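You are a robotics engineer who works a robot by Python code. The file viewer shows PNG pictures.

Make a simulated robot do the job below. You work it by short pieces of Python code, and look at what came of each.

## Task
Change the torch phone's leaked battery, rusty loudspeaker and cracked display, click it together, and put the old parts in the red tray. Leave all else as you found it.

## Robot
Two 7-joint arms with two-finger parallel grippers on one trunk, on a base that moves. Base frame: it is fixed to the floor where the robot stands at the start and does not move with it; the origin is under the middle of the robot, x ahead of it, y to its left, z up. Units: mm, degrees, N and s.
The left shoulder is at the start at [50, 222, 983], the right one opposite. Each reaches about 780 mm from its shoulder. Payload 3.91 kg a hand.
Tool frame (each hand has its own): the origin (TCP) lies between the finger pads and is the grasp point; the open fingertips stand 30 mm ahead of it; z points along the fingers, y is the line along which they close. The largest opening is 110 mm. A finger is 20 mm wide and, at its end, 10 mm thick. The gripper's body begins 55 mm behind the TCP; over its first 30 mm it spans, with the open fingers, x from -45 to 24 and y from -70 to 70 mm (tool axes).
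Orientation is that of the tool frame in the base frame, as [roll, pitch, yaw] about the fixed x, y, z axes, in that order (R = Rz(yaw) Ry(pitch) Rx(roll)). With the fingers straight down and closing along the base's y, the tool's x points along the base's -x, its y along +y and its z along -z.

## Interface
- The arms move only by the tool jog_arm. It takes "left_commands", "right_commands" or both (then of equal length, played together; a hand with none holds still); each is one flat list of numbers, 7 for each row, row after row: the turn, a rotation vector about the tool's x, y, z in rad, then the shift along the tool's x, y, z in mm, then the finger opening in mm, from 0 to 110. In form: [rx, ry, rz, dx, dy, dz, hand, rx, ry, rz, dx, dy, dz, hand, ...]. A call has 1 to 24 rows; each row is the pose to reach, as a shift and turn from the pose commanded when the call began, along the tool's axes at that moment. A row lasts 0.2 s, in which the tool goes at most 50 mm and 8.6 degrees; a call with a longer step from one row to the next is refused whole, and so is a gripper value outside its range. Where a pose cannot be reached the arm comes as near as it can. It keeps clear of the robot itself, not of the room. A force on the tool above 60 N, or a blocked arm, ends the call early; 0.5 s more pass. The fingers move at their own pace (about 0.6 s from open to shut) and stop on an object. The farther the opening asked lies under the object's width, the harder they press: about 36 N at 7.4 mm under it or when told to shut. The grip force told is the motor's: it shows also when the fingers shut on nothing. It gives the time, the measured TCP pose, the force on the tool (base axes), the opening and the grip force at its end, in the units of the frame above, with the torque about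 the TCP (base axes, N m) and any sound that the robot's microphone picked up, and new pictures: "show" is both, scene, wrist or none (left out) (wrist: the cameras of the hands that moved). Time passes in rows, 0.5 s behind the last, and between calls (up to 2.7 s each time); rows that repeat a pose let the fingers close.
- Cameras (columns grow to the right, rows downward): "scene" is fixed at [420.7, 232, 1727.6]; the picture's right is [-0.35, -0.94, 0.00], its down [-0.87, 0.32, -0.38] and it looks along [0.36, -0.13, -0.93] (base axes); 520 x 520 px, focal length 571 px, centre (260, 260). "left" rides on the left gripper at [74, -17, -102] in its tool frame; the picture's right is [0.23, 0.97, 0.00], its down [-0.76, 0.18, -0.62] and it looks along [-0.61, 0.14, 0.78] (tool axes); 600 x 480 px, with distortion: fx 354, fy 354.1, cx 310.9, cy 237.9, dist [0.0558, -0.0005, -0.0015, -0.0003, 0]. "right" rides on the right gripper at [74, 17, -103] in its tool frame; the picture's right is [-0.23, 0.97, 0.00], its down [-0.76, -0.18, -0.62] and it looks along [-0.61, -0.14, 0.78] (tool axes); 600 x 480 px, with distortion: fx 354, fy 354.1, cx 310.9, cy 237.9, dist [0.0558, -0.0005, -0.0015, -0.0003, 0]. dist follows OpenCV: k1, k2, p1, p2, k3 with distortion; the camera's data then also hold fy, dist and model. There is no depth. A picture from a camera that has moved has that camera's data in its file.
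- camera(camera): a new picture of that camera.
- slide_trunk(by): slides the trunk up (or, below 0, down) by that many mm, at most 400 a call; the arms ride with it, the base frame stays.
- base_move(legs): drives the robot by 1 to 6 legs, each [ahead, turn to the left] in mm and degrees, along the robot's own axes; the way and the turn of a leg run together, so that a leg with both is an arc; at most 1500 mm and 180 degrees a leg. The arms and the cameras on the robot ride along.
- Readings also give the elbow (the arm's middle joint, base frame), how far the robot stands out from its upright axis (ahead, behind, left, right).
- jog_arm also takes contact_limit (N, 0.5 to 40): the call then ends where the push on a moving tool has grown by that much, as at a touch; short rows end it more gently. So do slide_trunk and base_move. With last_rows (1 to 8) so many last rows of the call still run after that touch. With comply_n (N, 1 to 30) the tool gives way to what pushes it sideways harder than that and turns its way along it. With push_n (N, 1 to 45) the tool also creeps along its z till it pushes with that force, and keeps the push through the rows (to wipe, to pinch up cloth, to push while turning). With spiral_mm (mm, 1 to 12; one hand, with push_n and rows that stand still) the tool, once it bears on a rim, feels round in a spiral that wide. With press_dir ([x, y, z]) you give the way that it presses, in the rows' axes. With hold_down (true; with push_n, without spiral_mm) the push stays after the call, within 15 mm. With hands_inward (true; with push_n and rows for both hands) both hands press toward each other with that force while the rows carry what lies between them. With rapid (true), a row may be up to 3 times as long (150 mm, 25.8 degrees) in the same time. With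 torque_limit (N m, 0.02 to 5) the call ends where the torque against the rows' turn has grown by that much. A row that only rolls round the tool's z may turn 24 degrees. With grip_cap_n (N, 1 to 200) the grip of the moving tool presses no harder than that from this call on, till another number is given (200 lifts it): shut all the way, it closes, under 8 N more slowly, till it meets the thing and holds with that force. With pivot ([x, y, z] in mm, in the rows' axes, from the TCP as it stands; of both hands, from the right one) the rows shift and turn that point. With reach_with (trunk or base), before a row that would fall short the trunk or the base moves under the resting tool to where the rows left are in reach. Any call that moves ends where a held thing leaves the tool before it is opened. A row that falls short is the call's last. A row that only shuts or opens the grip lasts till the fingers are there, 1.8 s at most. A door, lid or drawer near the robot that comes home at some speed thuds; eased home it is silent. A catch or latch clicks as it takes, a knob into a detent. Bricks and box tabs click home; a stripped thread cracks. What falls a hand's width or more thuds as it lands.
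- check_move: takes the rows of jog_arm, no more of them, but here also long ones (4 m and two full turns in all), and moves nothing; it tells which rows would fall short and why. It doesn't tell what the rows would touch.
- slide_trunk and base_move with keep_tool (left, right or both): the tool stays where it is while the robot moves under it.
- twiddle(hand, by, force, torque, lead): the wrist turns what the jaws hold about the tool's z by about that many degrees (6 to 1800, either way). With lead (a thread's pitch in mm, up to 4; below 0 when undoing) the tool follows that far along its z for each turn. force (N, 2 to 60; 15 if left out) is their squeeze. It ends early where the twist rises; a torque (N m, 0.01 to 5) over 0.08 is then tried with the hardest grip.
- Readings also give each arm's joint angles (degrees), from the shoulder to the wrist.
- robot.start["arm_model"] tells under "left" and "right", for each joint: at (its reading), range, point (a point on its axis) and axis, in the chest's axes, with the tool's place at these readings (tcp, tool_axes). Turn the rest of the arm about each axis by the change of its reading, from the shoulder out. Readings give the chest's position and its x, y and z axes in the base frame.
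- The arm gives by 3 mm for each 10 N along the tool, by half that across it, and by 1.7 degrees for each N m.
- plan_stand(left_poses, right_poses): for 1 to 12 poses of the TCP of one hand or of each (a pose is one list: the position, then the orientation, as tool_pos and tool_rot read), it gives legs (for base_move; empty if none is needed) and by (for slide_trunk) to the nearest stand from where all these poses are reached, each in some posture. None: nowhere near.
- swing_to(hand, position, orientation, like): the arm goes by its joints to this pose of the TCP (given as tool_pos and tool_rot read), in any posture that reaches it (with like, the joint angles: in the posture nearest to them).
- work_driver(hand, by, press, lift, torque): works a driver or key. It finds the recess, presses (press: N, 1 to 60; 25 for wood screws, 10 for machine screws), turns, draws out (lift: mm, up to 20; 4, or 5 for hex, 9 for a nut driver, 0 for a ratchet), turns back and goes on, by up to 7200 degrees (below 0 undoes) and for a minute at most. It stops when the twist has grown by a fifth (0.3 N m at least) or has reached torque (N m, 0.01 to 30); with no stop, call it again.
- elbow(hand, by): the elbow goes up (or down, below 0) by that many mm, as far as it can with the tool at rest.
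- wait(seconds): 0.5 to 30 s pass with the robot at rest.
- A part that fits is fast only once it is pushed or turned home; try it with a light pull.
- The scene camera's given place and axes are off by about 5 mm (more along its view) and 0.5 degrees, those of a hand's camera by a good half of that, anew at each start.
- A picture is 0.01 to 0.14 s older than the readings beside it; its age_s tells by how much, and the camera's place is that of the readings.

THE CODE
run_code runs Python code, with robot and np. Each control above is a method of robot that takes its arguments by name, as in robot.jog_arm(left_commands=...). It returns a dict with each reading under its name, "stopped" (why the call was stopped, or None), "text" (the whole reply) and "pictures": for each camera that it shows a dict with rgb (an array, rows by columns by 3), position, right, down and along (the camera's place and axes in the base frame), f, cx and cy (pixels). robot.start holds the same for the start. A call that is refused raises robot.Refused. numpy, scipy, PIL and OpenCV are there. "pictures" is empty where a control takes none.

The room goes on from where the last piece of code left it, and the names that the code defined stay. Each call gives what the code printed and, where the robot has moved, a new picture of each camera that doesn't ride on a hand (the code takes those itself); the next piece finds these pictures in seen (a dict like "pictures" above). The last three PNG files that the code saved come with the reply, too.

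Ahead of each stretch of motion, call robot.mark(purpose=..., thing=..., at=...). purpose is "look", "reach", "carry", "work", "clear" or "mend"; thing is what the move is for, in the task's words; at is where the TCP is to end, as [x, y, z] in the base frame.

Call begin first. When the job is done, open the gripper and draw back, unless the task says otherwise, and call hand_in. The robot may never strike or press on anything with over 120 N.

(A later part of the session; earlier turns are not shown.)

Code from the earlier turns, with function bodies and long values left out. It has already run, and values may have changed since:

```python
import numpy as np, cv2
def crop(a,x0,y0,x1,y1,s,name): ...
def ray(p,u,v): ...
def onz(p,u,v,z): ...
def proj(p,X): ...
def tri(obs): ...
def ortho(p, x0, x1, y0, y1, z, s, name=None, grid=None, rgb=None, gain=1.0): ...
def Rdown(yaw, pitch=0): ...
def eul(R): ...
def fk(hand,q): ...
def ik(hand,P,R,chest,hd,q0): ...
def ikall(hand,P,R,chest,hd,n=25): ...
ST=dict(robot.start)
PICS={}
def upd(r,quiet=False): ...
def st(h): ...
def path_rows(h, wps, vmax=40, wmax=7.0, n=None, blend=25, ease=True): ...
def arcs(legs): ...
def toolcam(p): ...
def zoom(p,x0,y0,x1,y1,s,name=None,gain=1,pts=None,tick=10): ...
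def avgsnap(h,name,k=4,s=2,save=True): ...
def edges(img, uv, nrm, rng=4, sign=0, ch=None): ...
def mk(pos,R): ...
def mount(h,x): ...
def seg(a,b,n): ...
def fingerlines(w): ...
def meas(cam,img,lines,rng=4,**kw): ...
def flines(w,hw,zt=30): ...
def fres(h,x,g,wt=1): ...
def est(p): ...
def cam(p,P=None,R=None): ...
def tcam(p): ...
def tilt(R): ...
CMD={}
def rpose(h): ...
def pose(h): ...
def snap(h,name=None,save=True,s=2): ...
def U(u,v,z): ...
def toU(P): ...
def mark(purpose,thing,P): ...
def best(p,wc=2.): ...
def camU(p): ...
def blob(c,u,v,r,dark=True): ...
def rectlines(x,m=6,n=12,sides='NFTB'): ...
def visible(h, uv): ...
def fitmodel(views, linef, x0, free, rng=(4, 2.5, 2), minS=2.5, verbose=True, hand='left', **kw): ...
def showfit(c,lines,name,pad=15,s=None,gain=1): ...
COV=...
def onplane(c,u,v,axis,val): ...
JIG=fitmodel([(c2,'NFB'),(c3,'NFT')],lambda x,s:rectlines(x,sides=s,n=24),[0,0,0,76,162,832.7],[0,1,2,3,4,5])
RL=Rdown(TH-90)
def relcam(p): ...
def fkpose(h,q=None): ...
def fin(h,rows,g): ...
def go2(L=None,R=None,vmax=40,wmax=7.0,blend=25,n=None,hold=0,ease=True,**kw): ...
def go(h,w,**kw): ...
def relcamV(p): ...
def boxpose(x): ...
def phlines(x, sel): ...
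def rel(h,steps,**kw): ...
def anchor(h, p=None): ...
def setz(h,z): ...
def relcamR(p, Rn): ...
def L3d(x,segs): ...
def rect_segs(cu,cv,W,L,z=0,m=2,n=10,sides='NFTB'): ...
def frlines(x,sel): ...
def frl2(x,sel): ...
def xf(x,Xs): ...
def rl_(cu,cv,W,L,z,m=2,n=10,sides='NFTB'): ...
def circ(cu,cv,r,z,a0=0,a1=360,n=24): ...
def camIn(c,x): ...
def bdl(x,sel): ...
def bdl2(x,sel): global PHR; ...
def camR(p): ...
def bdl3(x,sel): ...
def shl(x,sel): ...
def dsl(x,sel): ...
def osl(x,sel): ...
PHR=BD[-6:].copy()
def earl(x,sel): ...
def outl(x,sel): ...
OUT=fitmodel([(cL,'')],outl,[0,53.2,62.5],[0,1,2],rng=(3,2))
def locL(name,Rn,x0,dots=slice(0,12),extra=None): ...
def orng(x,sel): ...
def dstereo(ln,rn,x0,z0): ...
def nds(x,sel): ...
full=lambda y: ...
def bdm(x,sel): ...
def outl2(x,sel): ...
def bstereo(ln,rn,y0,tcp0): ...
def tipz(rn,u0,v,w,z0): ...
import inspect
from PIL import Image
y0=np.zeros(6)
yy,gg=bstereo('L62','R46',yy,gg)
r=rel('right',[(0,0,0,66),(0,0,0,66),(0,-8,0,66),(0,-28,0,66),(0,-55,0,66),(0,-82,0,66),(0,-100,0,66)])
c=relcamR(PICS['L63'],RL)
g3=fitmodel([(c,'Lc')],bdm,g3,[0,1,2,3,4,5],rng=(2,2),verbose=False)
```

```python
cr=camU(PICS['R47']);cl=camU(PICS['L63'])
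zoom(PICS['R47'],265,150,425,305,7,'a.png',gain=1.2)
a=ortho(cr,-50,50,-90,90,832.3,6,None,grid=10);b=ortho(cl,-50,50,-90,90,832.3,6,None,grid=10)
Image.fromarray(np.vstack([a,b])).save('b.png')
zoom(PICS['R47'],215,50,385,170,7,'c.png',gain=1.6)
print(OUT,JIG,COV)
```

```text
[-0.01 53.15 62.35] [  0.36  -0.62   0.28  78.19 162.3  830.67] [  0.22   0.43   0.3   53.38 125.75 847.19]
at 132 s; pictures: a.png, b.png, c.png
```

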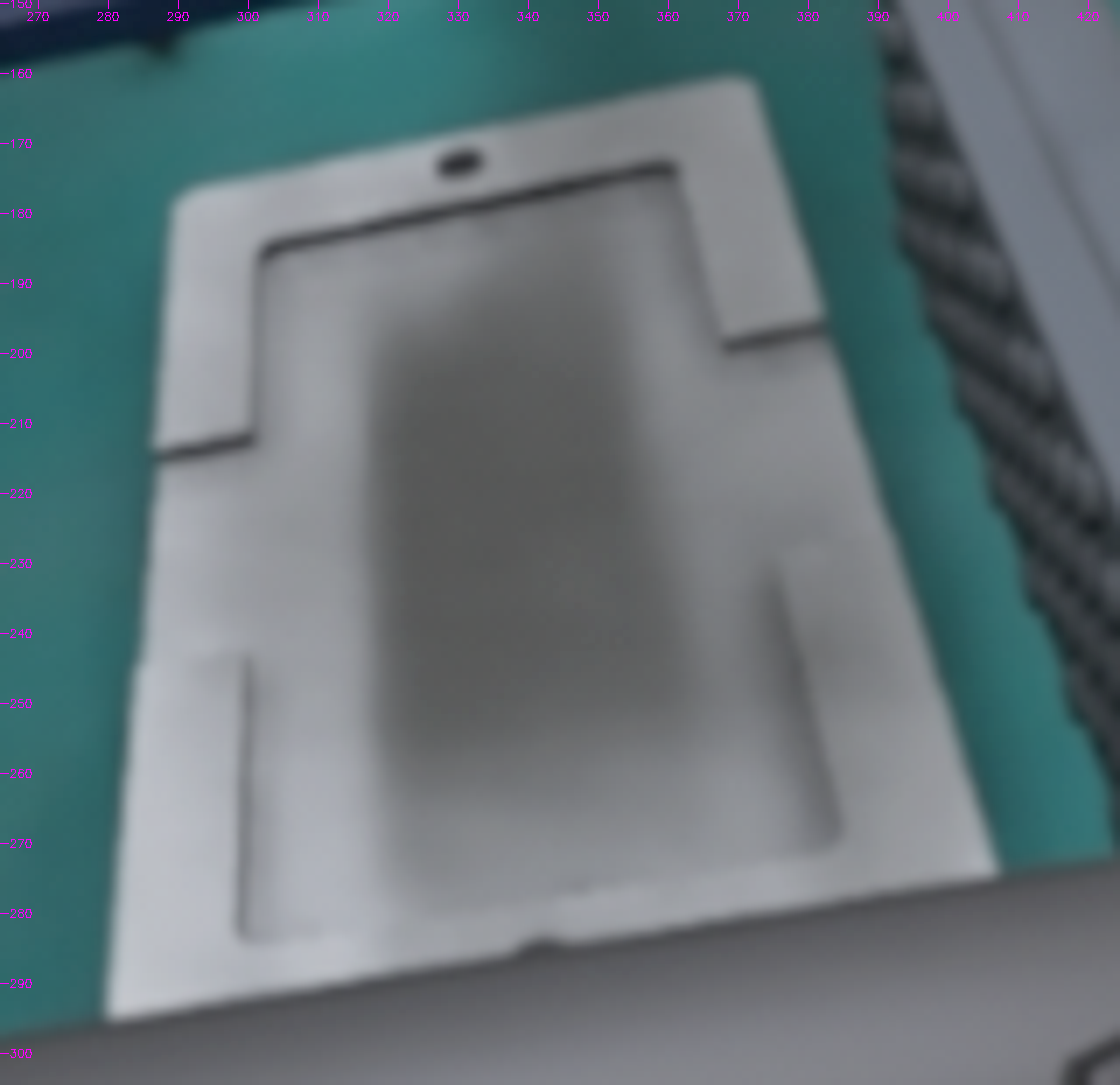

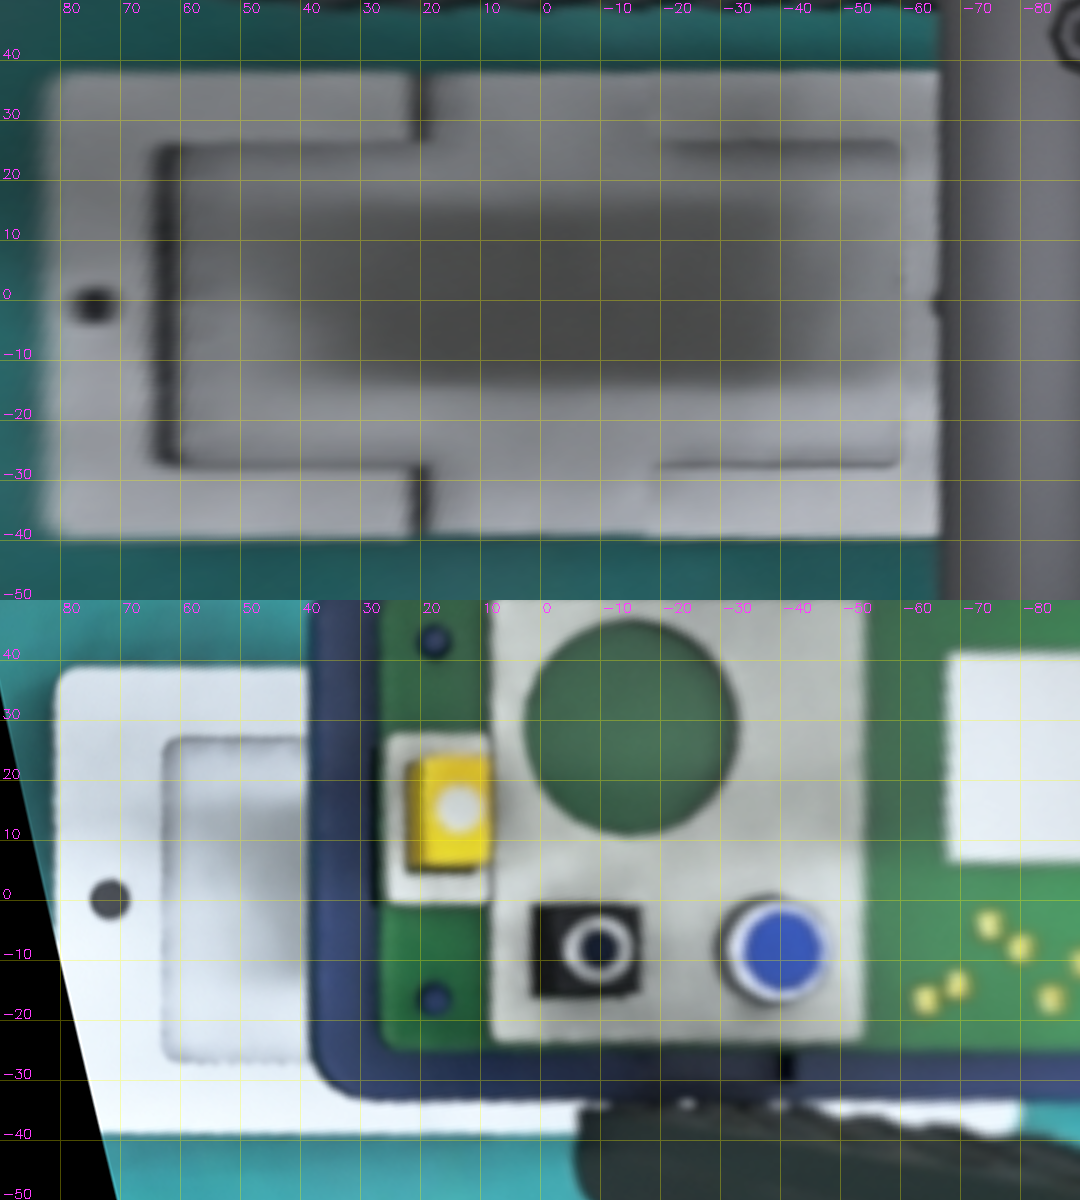

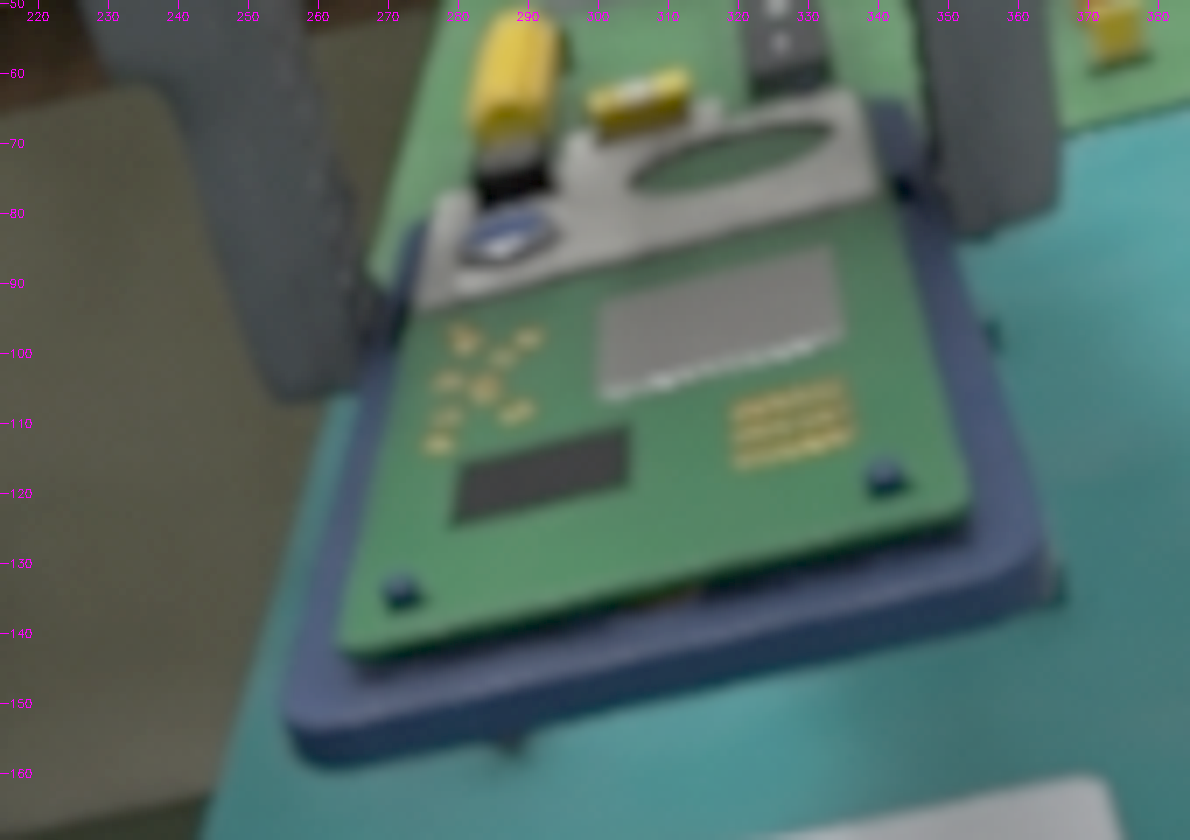

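```python
def nestl(x,sel):
    # x: pose6 (origin at wall-top centre), W,L plate, w,l pocket
    W,L,w,l=x[6:10];o=[]
    if 'a' in sel: # left camera, +v end
        o+=[seg([-W/2,44,0],[-W/2,72,0],10),seg([W/2,44,0],[W/2,76,0],10),seg([-5,L/2,0],[33,L/2,0],10),circ(0,71.6,0,3.3,12) if False else seg([-w/2+5,l/2,0],[w/2-5,l/2,0],12)]
    if 'r' in sel:
        o+=[seg([-W/2,22,0],[-W/2,76,0],10),seg([W/2,22,0],[W/2,76,0],10),seg([-W/2,-62,0],[-W/2,-22,0],10),seg([W/2,-62,0],[W/2,-22,0],10),seg([-33,L/2,0],[33,L/2,0],12)]
    return xf(x[:6],o)
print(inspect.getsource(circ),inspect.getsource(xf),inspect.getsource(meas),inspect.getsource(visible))
n0=np.array([0,0,832.3,0,0,0,78.0,162.,54,126])
nr=fitmodel([(dict(cr,hand='right'),'r')],nestl,n0,[0,1,2,5],rng=(4,2,2))
nl=fitmodel([(dict(cl,hand='left'),'a')],nestl,n0,[0,1,2,5,9],rng=(4,2,2))
showfit(cr,nestl(nr,'r'),'a.png');showfit(cl,nestl(nl,'a'),'b.png')
```

```text
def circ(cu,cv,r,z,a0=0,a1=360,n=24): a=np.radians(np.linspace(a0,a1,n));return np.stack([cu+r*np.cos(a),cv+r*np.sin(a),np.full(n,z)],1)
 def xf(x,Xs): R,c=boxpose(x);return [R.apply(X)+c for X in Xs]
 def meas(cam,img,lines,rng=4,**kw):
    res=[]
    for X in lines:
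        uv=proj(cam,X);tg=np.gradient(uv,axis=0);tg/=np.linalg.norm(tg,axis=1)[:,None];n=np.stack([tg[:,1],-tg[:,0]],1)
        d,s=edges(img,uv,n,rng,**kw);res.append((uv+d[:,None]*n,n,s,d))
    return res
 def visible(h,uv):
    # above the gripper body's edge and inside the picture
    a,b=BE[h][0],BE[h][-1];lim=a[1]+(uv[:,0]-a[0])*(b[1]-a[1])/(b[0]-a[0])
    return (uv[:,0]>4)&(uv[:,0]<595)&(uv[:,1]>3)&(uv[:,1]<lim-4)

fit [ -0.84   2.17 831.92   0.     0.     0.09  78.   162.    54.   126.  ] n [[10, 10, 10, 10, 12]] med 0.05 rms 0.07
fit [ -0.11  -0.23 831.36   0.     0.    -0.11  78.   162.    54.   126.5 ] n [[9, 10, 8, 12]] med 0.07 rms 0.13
at 132 s; pictures: a.png, b.png
```

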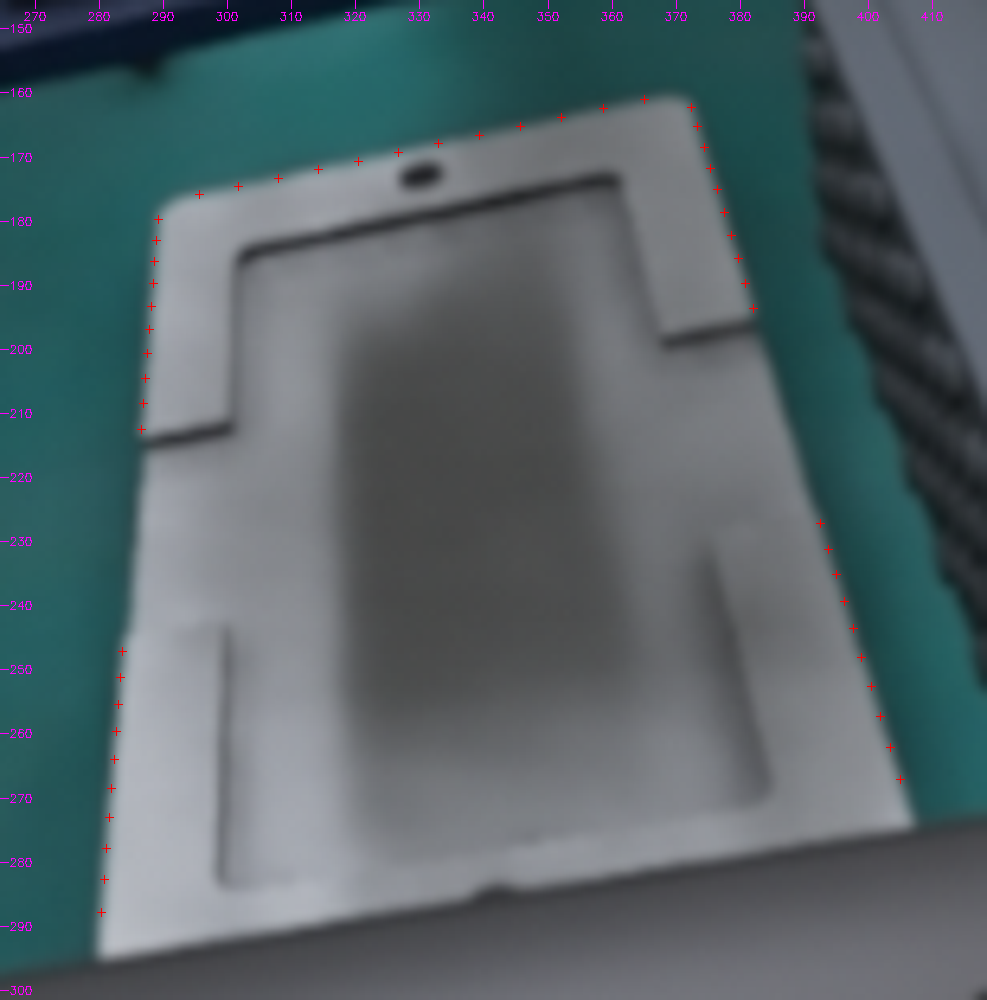

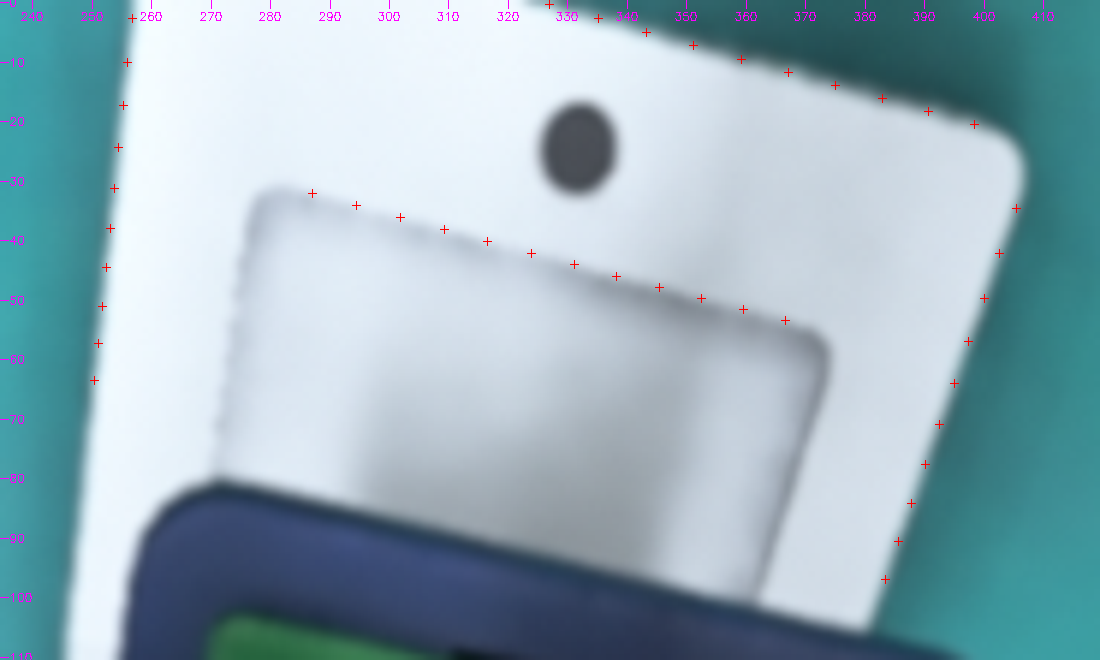

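```python
print('PHR',PHR)
def shl(x,sel):
    w=26.6;l=62.5;o=[]
    if 'l' in sel: return outl2(x,sel)
    o+=[seg([-w,-56,-.9],[-w,-5,-.9],10),seg([w,-56,-.9],[w,-5,-.9],10),seg([-20,-l,-4.2],[20,-l,-4.2],12)]
    return xf(x[:6],o)
gl=fitmodel([(dict(cl,hand='left'),'Lc')],bdm,[-.7,1.9,923.8,.9,.2,-.2],[0,1,2],rng=(4,2));gl=fitmodel([(dict(cl,hand='left'),'Lc')],bdm,gl,[0,1,2,3,4,5],rng=(2,2))
sl=fitmodel([(dict(cl,hand='left'),'l')],shl,gl,[0,1],rng=(3,2))
gr=fitmodel([(dict(cr,hand='right'),'R')],bdm,[0,2,923.1,0,0,0],[0,1,2],rng=(5,3,2));gr=fitmodel([(dict(cr,hand='right'),'R')],bdm,gr,[0,1,2,3,4,5],rng=(2,2))
sr=fitmodel([(dict(cr,hand='right'),'r')],shl,gr,[0,1],rng=(3,2))
showfit(cr,bdm(gr,'R')+shl(sr,'r'),'a.png',gain=1.5)
```

```text
PHR [ 0.15 17.65  8.5   0.19 -0.22  0.29]
fit [ -0.08   1.52 924.09   0.9    0.2   -0.2 ] n [[8, 8, 8, 8, 5, 5, 12, 3, 1, 5, 5, 20, 7, 7, 8]] med 0.2 rms 0.39
fit [ -0.08   1.6  924.18   0.98   0.11  -0.16] n [[8, 8, 8, 8, 5, 5, 12, 3, 1, 5, 5, 20, 7, 7, 8]] med 0.18 rms 0.39
fit [ -0.14   1.31 924.18   0.98   0.11  -0.16] n [[0, 6, 12]] med 0.08 rms 0.1
fit [ -0.15   0.07 922.76   0.     0.     0.  ] n [[8, 8, 8, 8, 8, 8, 8, 14, 14, 10, 12, 12]] med 0.18 rms 0.34
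fit [ -0.2   -0.08 922.88   0.32  -0.28   0.07] n [[8, 8, 8, 8, 8, 8, 8, 14, 14, 10, 12, 12]] med 0.15 rms 0.23
fit [ -0.68   2.73 922.88   0.32  -0.28   0.07] n [[10, 8, 12]] med 0.17 rms 0.39
at 132 s; pictures: a.png
```

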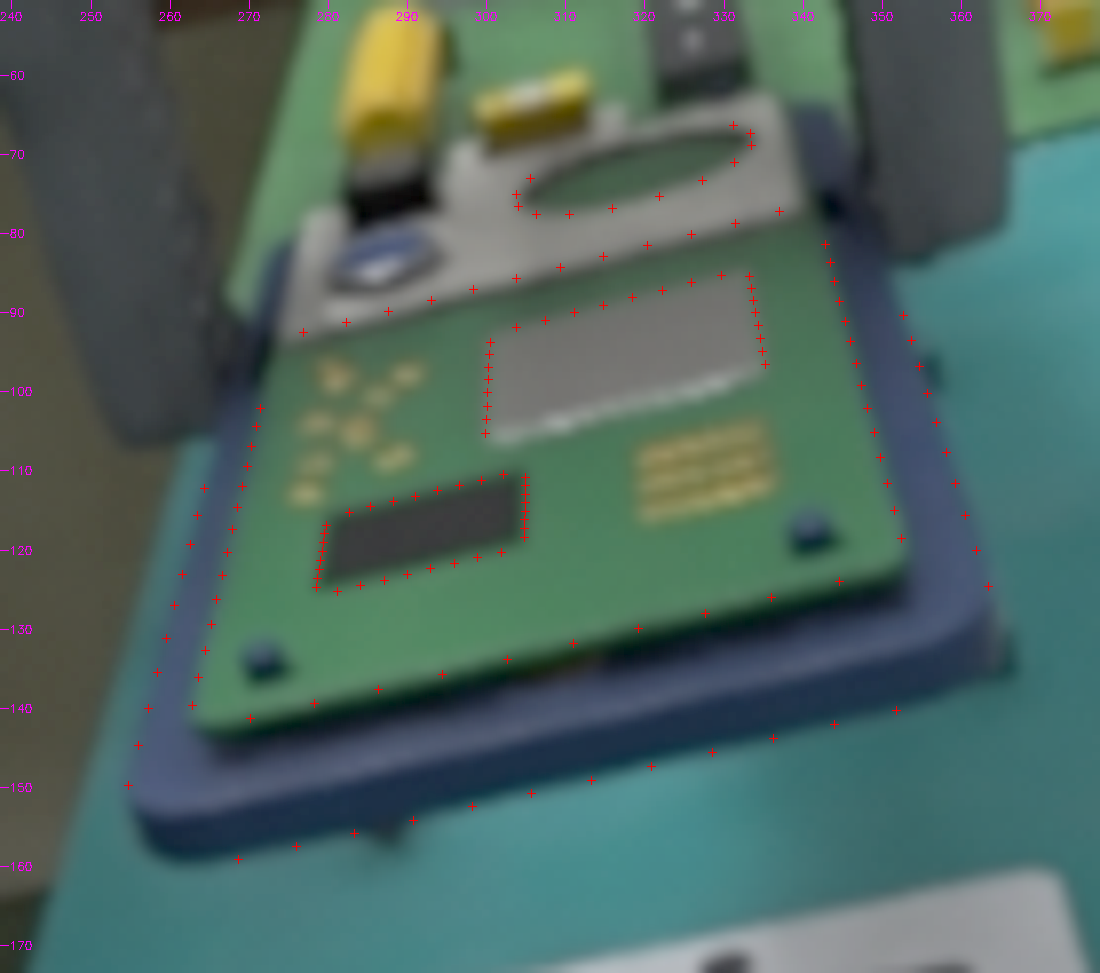

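```python
P=toU(CMD['left'][0]);print(P)
mark('carry','front shell with display and board, back into its nest',U(P[0],P[1]-1.5,863))
r=go('left',[(U(P[0],P[1]-1.5,P[2]-81),CMD['left'][1],40)],vmax=22)
best(avgsnap('left','L64'),1);best(avgsnap('right','R48'),1)
def shellnest(ln,rn,dz):
    cl=dict(camU(PICS[ln]),hand='left');cr=dict(camU(PICS[rn]),hand='right')
    Pl=toU(PICS[ln]['Pb'])
    g=fitmodel([(cl,'Lc')],bdm,np.r_[Pl+[.1,-26.03,-26.23],.9,.2,-.2],[0,1,2],rng=(4,2),verbose=False);g=fitmodel([(cl,'Lc')],bdm,g,[0,1,2,3,4,5],rng=(2,2))
    s=fitmodel([(cl,'l')],shl,g,[0,1],rng=(3,2))
    n=fitmodel([(cl,'b')],nestl2,nl,[0,1,2,5],rng=(5,3,2))
    g2=fitmodel([(cr,'R')],bdm,gr+[0,-1.5,dz,0,0,0],[0,1,2],rng=(5,3,2),verbose=False);g2=fitmodel([(cr,'R')],bdm,g2,[0,1,2,3,4,5],rng=(2,2))
    print('left: shell-nest',s[:6]-n[:6],'right: board-nest',g2[:6]-nr[:6])
    return cl,cr,g,s,n,g2
def nestl2(x,sel):
    W,L,w,l=x[6:10]
    return xf(x[:6],[seg([-W/2,52,0],[-W/2,72,0],8),seg([W/2,48,0],[W/2,76,0],10),seg([-33,L/2,0],[33,L/2,0],14),circ(0,71.6,3.3,0,0,330,12)])
cl2,cr2,g_,s_,n_,g2_=shellnest('L64','R48',-81)
showfit(cl2,nestl2(n_,'b')+shl(s_,'l'),'a.png')
```

```text
[ -0.8  27.9 950. ]
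t=133.0 stopped: None | left joints allow a turn about the tool's z of: [170.0, -210.0]
  left [671.2, 195.9, 866.9] [179.9, 0.1, 97.4] F [0.7, -0.5, 0.4] T [0.03, -0.01, 0.02] w 53.5 g 17.6 q [116.9, 29.7, -101.5, 122.4, 110.9, -79.8, -0.9]
  cmd [ -0.8  26.4 869. ] read [ -0.03  27.89 866.9 ] fk [ -0.4   27.99 867.2 ] drot [-0.1 -0.1  0.2] F_U [ 0.63 -0.58  0.4 ] T_U [ 0.03 -0.01  0.02] elbow [ -25.  316. 1104.]
fit [ -0.68   1.26 841.81   0.92   0.23  -0.12] n [[8, 8, 8, 8, 5, 5, 12, 3, 1, 5, 5, 20, 7, 7, 8]] med 0.2 rms 0.39
fit [ -0.66   1.94 841.81   0.92   0.23  -0.12] n [[2, 6, 12]] med 0.11 rms 0.6
fit [ -0.06  -0.9  831.37   0.     0.    -0.01  78.   162.    54.   126.5 ] n [[8, 10, 14, 12]] med 0.1 rms 0.32
fit [ -0.65  -0.79 841.57   0.28  -0.32   0.07] n [[8, 8, 8, 8, 8, 8, 8, 14, 14, 10, 12, 12]] med 0.13 rms 0.21
left: shell-nest [-0.6   2.85 10.44  0.92  0.23 -0.12] right: board-nest [ 0.19 -2.96  9.66  0.28 -0.32 -0.03]
at 133 s; pictures: scene, L64.png, R48.png, a.png
```

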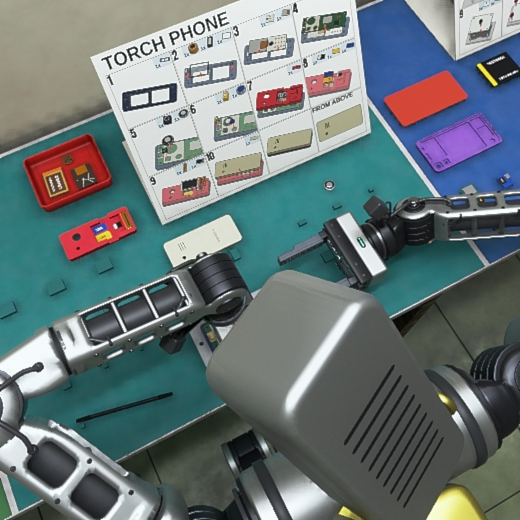

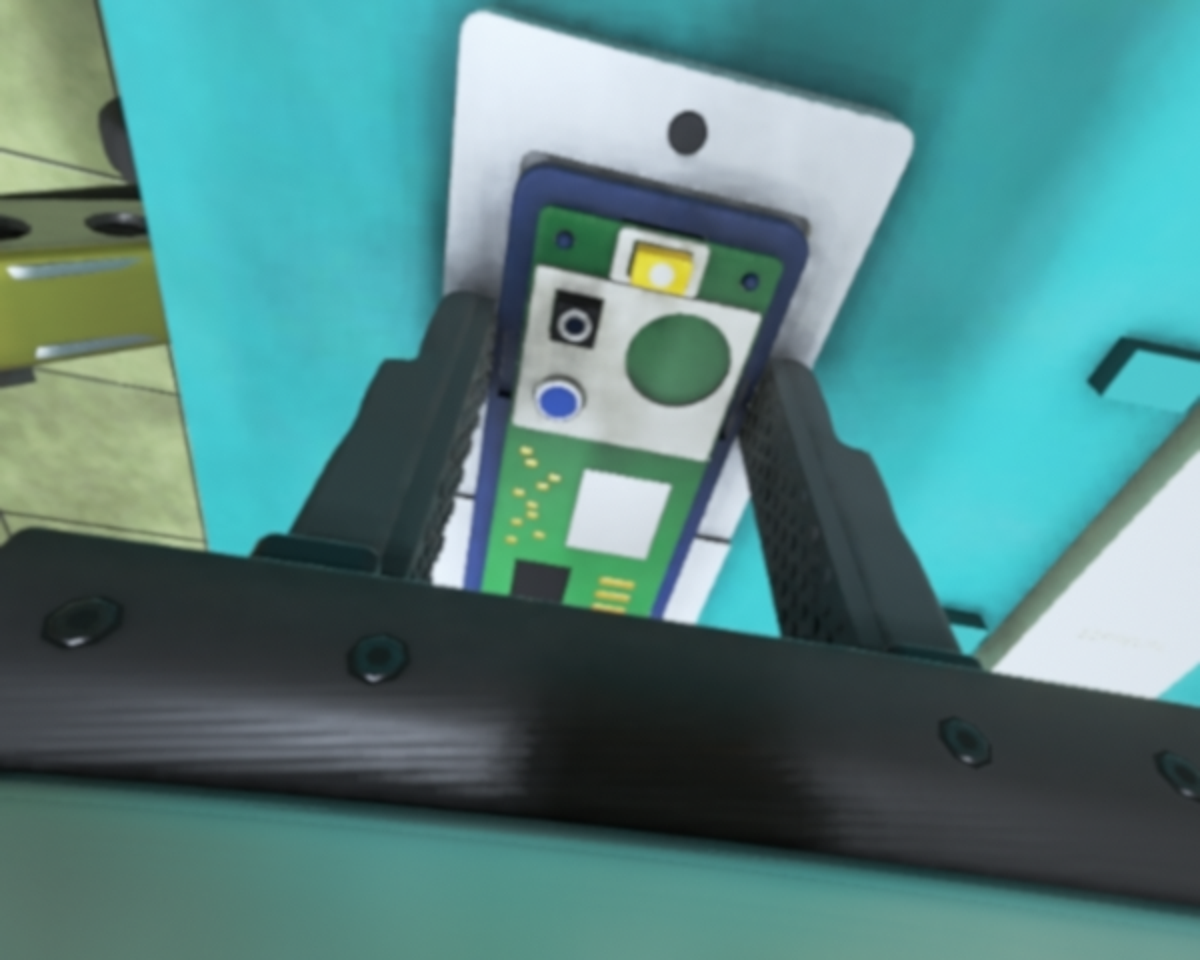

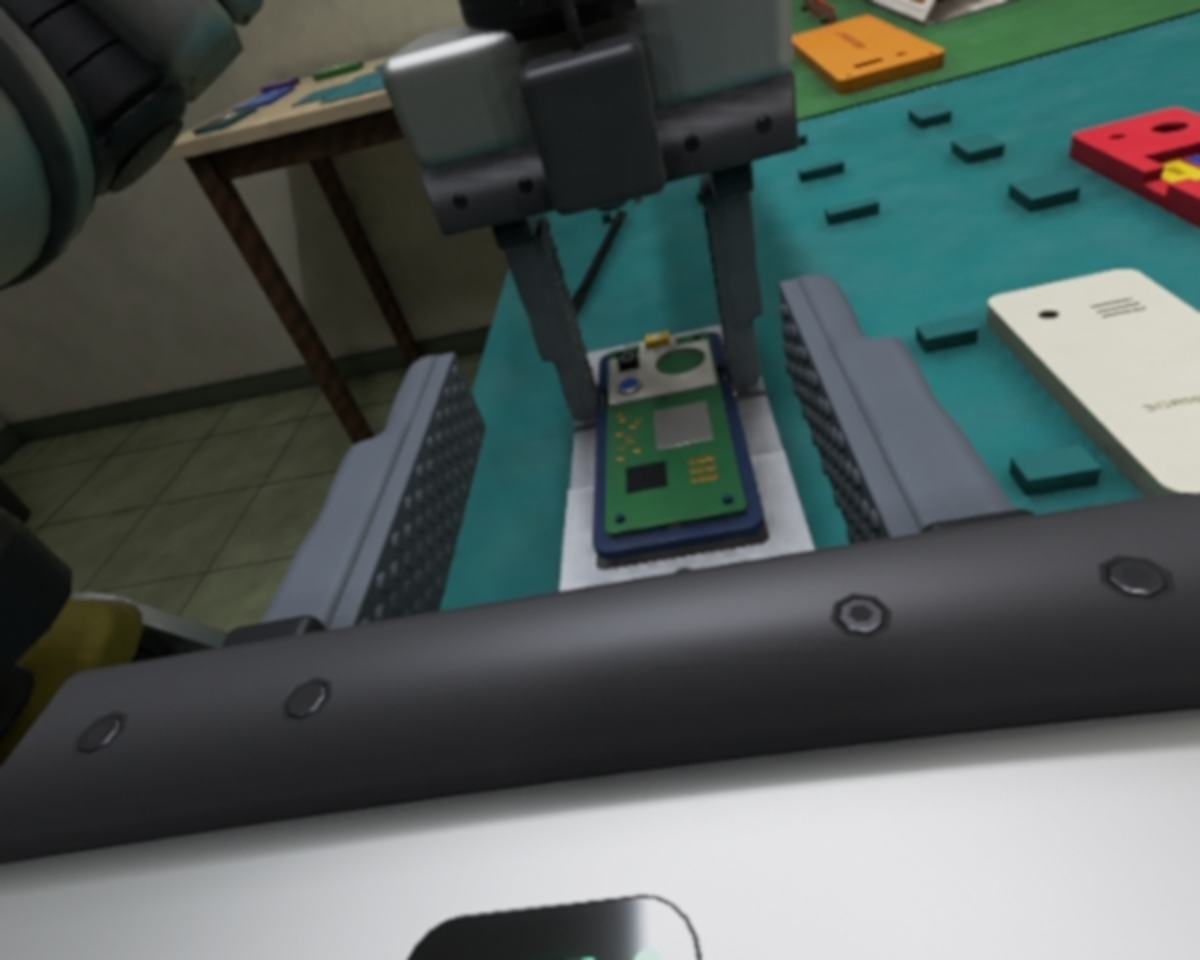

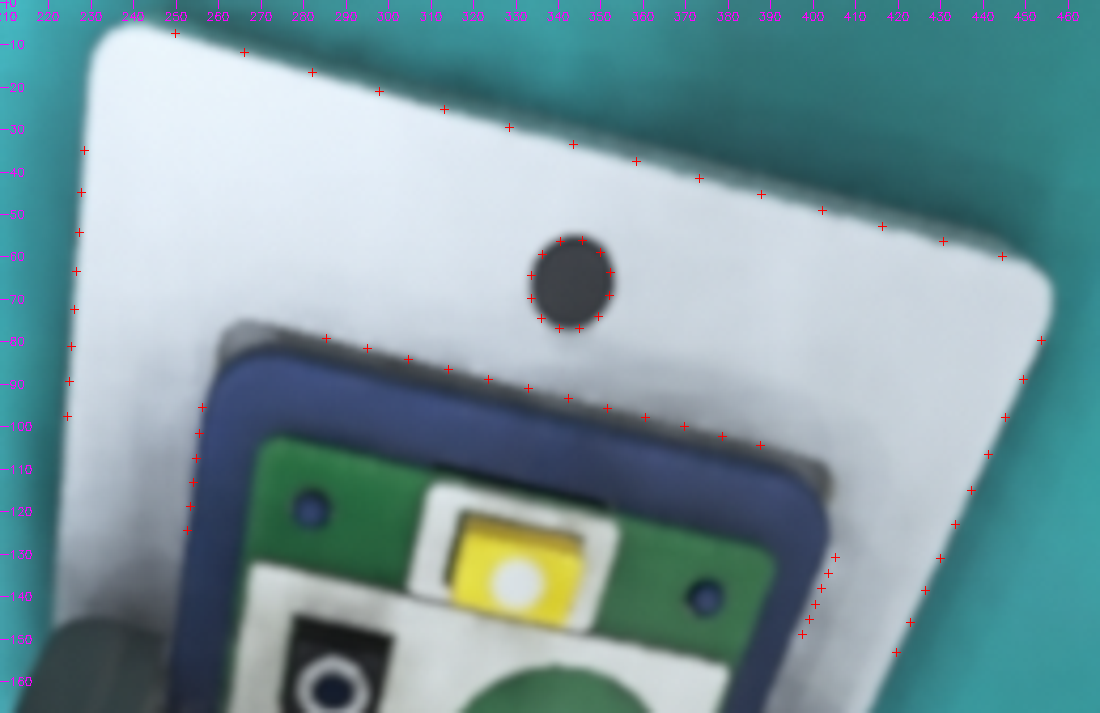

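```python
def nestr(x,sel):
    W,L,w,l=x[6:10]
    return xf(x[:6],[seg([-W/2,-62,0],[-W/2,-22,0],12),seg([W/2,-62,0],[W/2,-22,0],12),seg([-w/2+5,-l/2,0],[w/2-5,-l/2,0],12)])
n2=fitmodel([(cr2,'r')],nestr,np.r_[nr[:9],126.5],[0,1,2,5],rng=(2,1.5))
s2=fitmodel([(cr2,'r')],shl,g2_+[-.4,2.8,0,0,0,0],[0],rng=(2,2))
showfit(cr2,nestr(n2,'r')+shl(s2,'r'),'a.png',gain=1.3)
zoom(cr2,275,230,415,300,8,'b.png',gain=1.3)
a=ortho(cl2,-45,45,30,90,n_[2],12,None,grid=5);b=ortho(cl2,-45,45,30,90,g_[2]-.9+1,12,None,grid=5)
Image.fromarray(np.hstack([a,b])).save('c.png')
```

```text
fit [ -0.75   2.98 831.78   0.     0.    -0.02  78.   162.    54.   126.5 ] n [[12, 12, 12]] med 0.04 rms 0.07
fit [ -0.74   2.01 841.57   0.28  -0.32   0.07] n [[10, 10, 0]] med 0.12 rms 0.17
at 133 s; pictures: a.png, b.png, c.png
```

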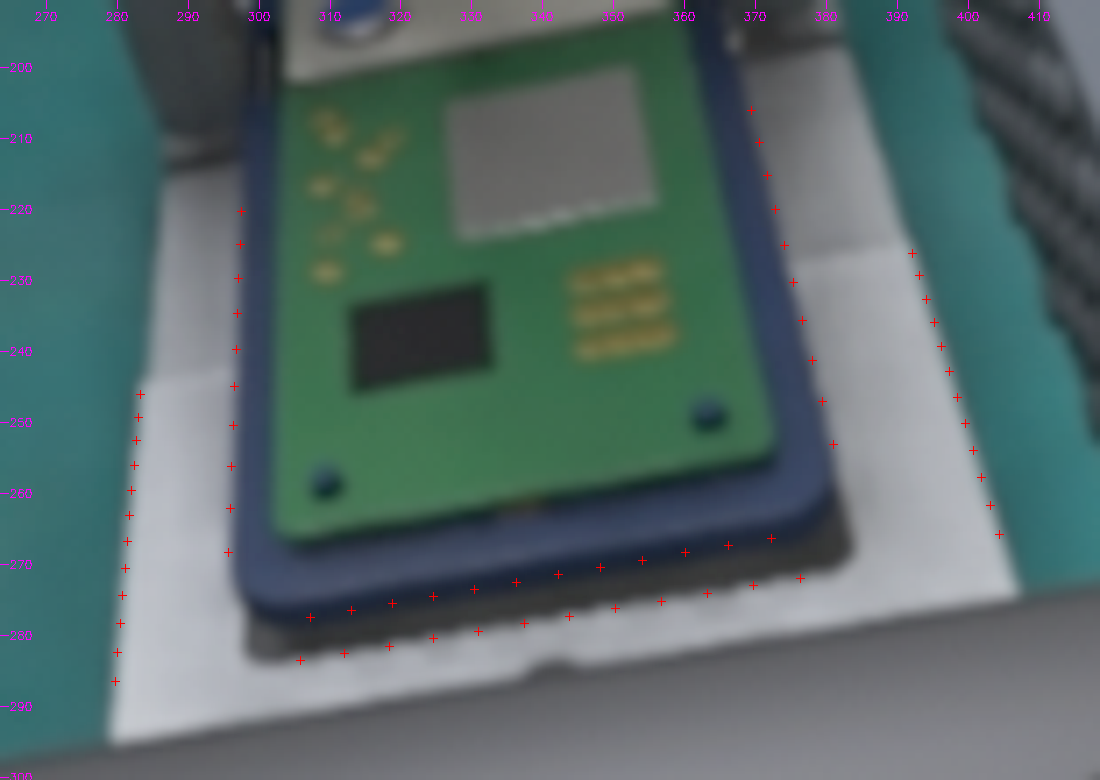

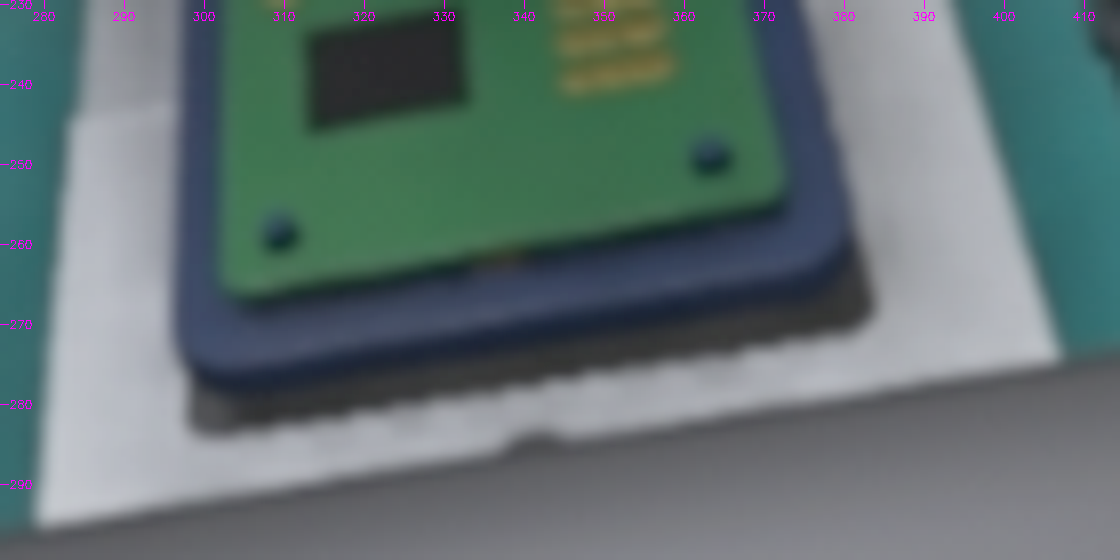

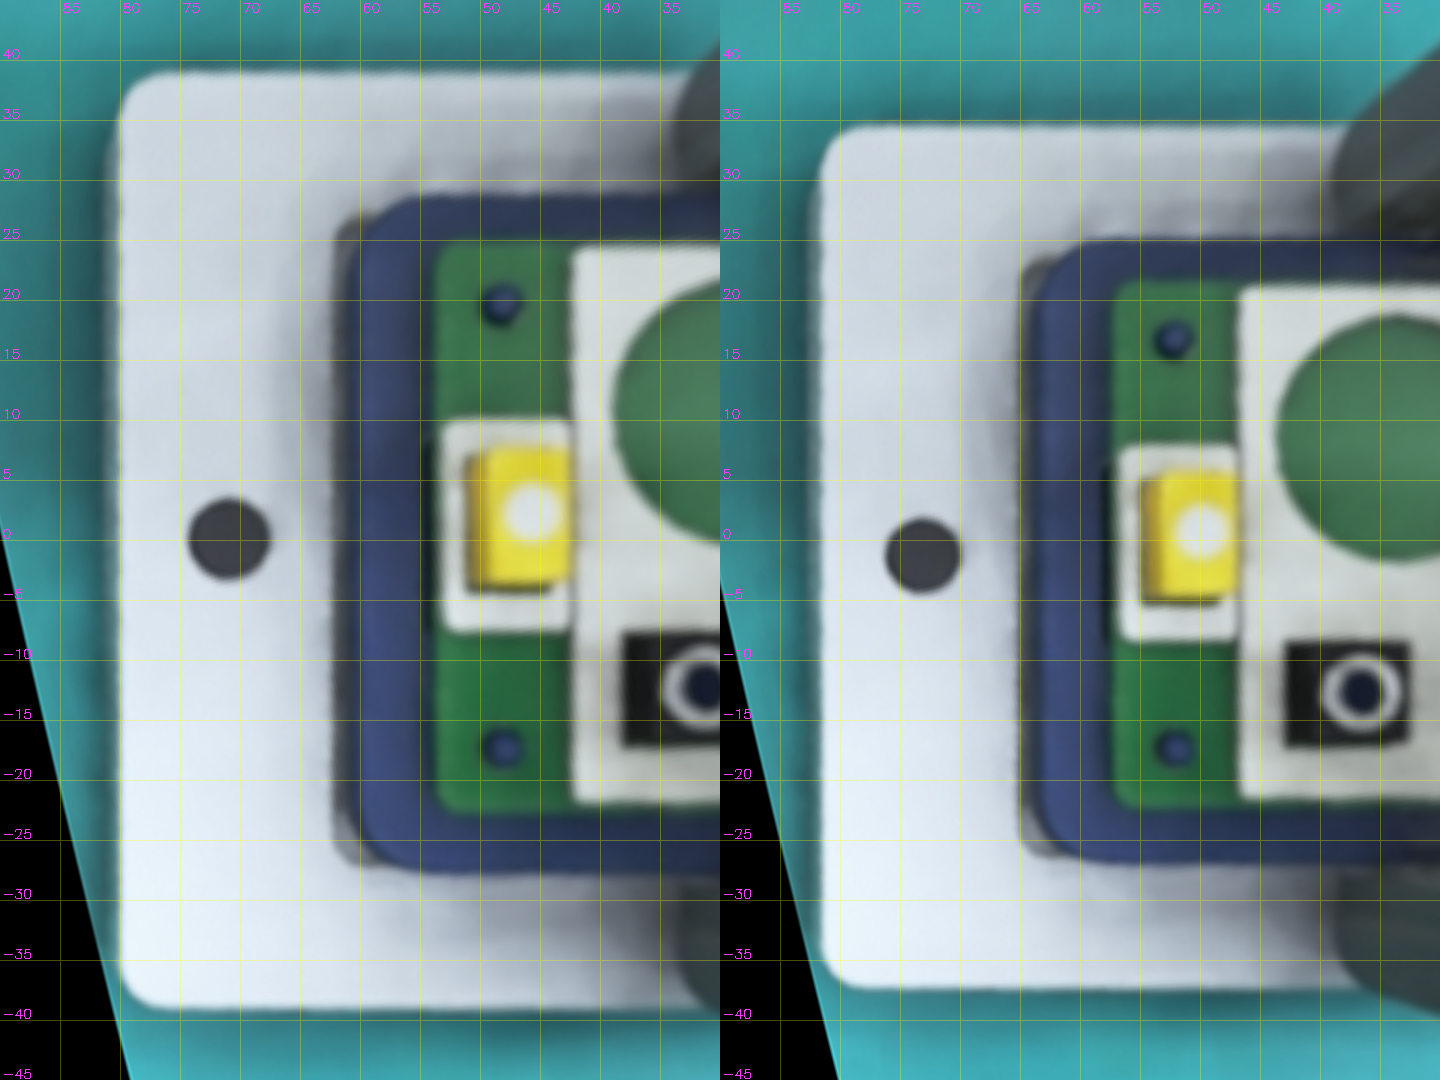

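```python
r=rel('left',[(0.2,-0.7,-1.5,40,-.1),(0.4,-1.3,-3.0,40,-.25)],contact_limit=3)
best(avgsnap('left','L65'),1);best(avgsnap('right','R49'),1)
def ends(ln,rn,n0,zs=None):
    cl=dict(camU(PICS[ln]),hand='left');cr=dict(camU(PICS[rn]),hand='right');Pl=toU(PICS[ln]['Pb'])
    n=fitmodel([(cl,'b')],nestl2,n0,[0,1,2,5],rng=(5,3,2))
    n2=fitmodel([(cr,'r')],nestr,np.r_[nr[:9],126.5],[0,1,2,5],rng=(2,1.5))
    return cl,cr,Pl,n,n2
cl3,cr3,Pl3,n3,n3r=ends('L65','R49',n_)
print(Pl3,toU(PICS['L64']['Pb']))
print('TCP-nest',Pl3-n3[:3],'before',toU(PICS['L64']['Pb'])-n_[:3])
zs=Pl3[2]-28.3
a=ortho(cl3,-45,45,30,90,n3[2],12,None,grid=5);b=ortho(cl3,-45,45,30,90,zs,12,None,grid=5)
Image.fromarray(np.hstack([a,b])).save('c.png');print(zs)
zoom(cr3,275,180,415,300,8,'b.png',gain=1.3)
```

```text
t=133.7 stopped: None | left joints allow a turn about the tool's z of: [170.0, -210.0]
  left [671.4, 193.6, 865.3] [179.7, 0.1, 97.0] F [0.1, -0.4, 0.5] T [0.02, 0.03, -0.01] w 53.5 g 17.9 q [116.5, 29.2, -101.6, 122.2, 110.5, -79.6, -1.2]
  cmd [ -0.4  25.1 866. ] read [ -0.12  25.59 865.3 ] fk [ -0.06  25.86 864.65] drot [-0.1  -0.3   0.05] F_U [ 0.05 -0.41  0.5 ] T_U [ 0.02  0.03 -0.01] elbow [ -25.  311. 1099.]
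fit [  0.18  -0.87 831.32   0.     0.     0.13  78.   162.    54.   126.5 ] n [[8, 10, 13, 12]] med 0.11 rms 0.34
fit [ -0.87   2.22 831.72   0.     0.     0.05  78.   162.    54.   126.5 ] n [[12, 12, 12]] med 0.07 rms 0.26
[ -0.17  25.3  865.41] [ -0.69  27.15 867.92]
TCP-nest [-0.35 26.17 34.09] before [-0.63 28.06 36.54]
837.1064196325335
at 134 s; pictures: scene, R49.png, c.png, b.png
```

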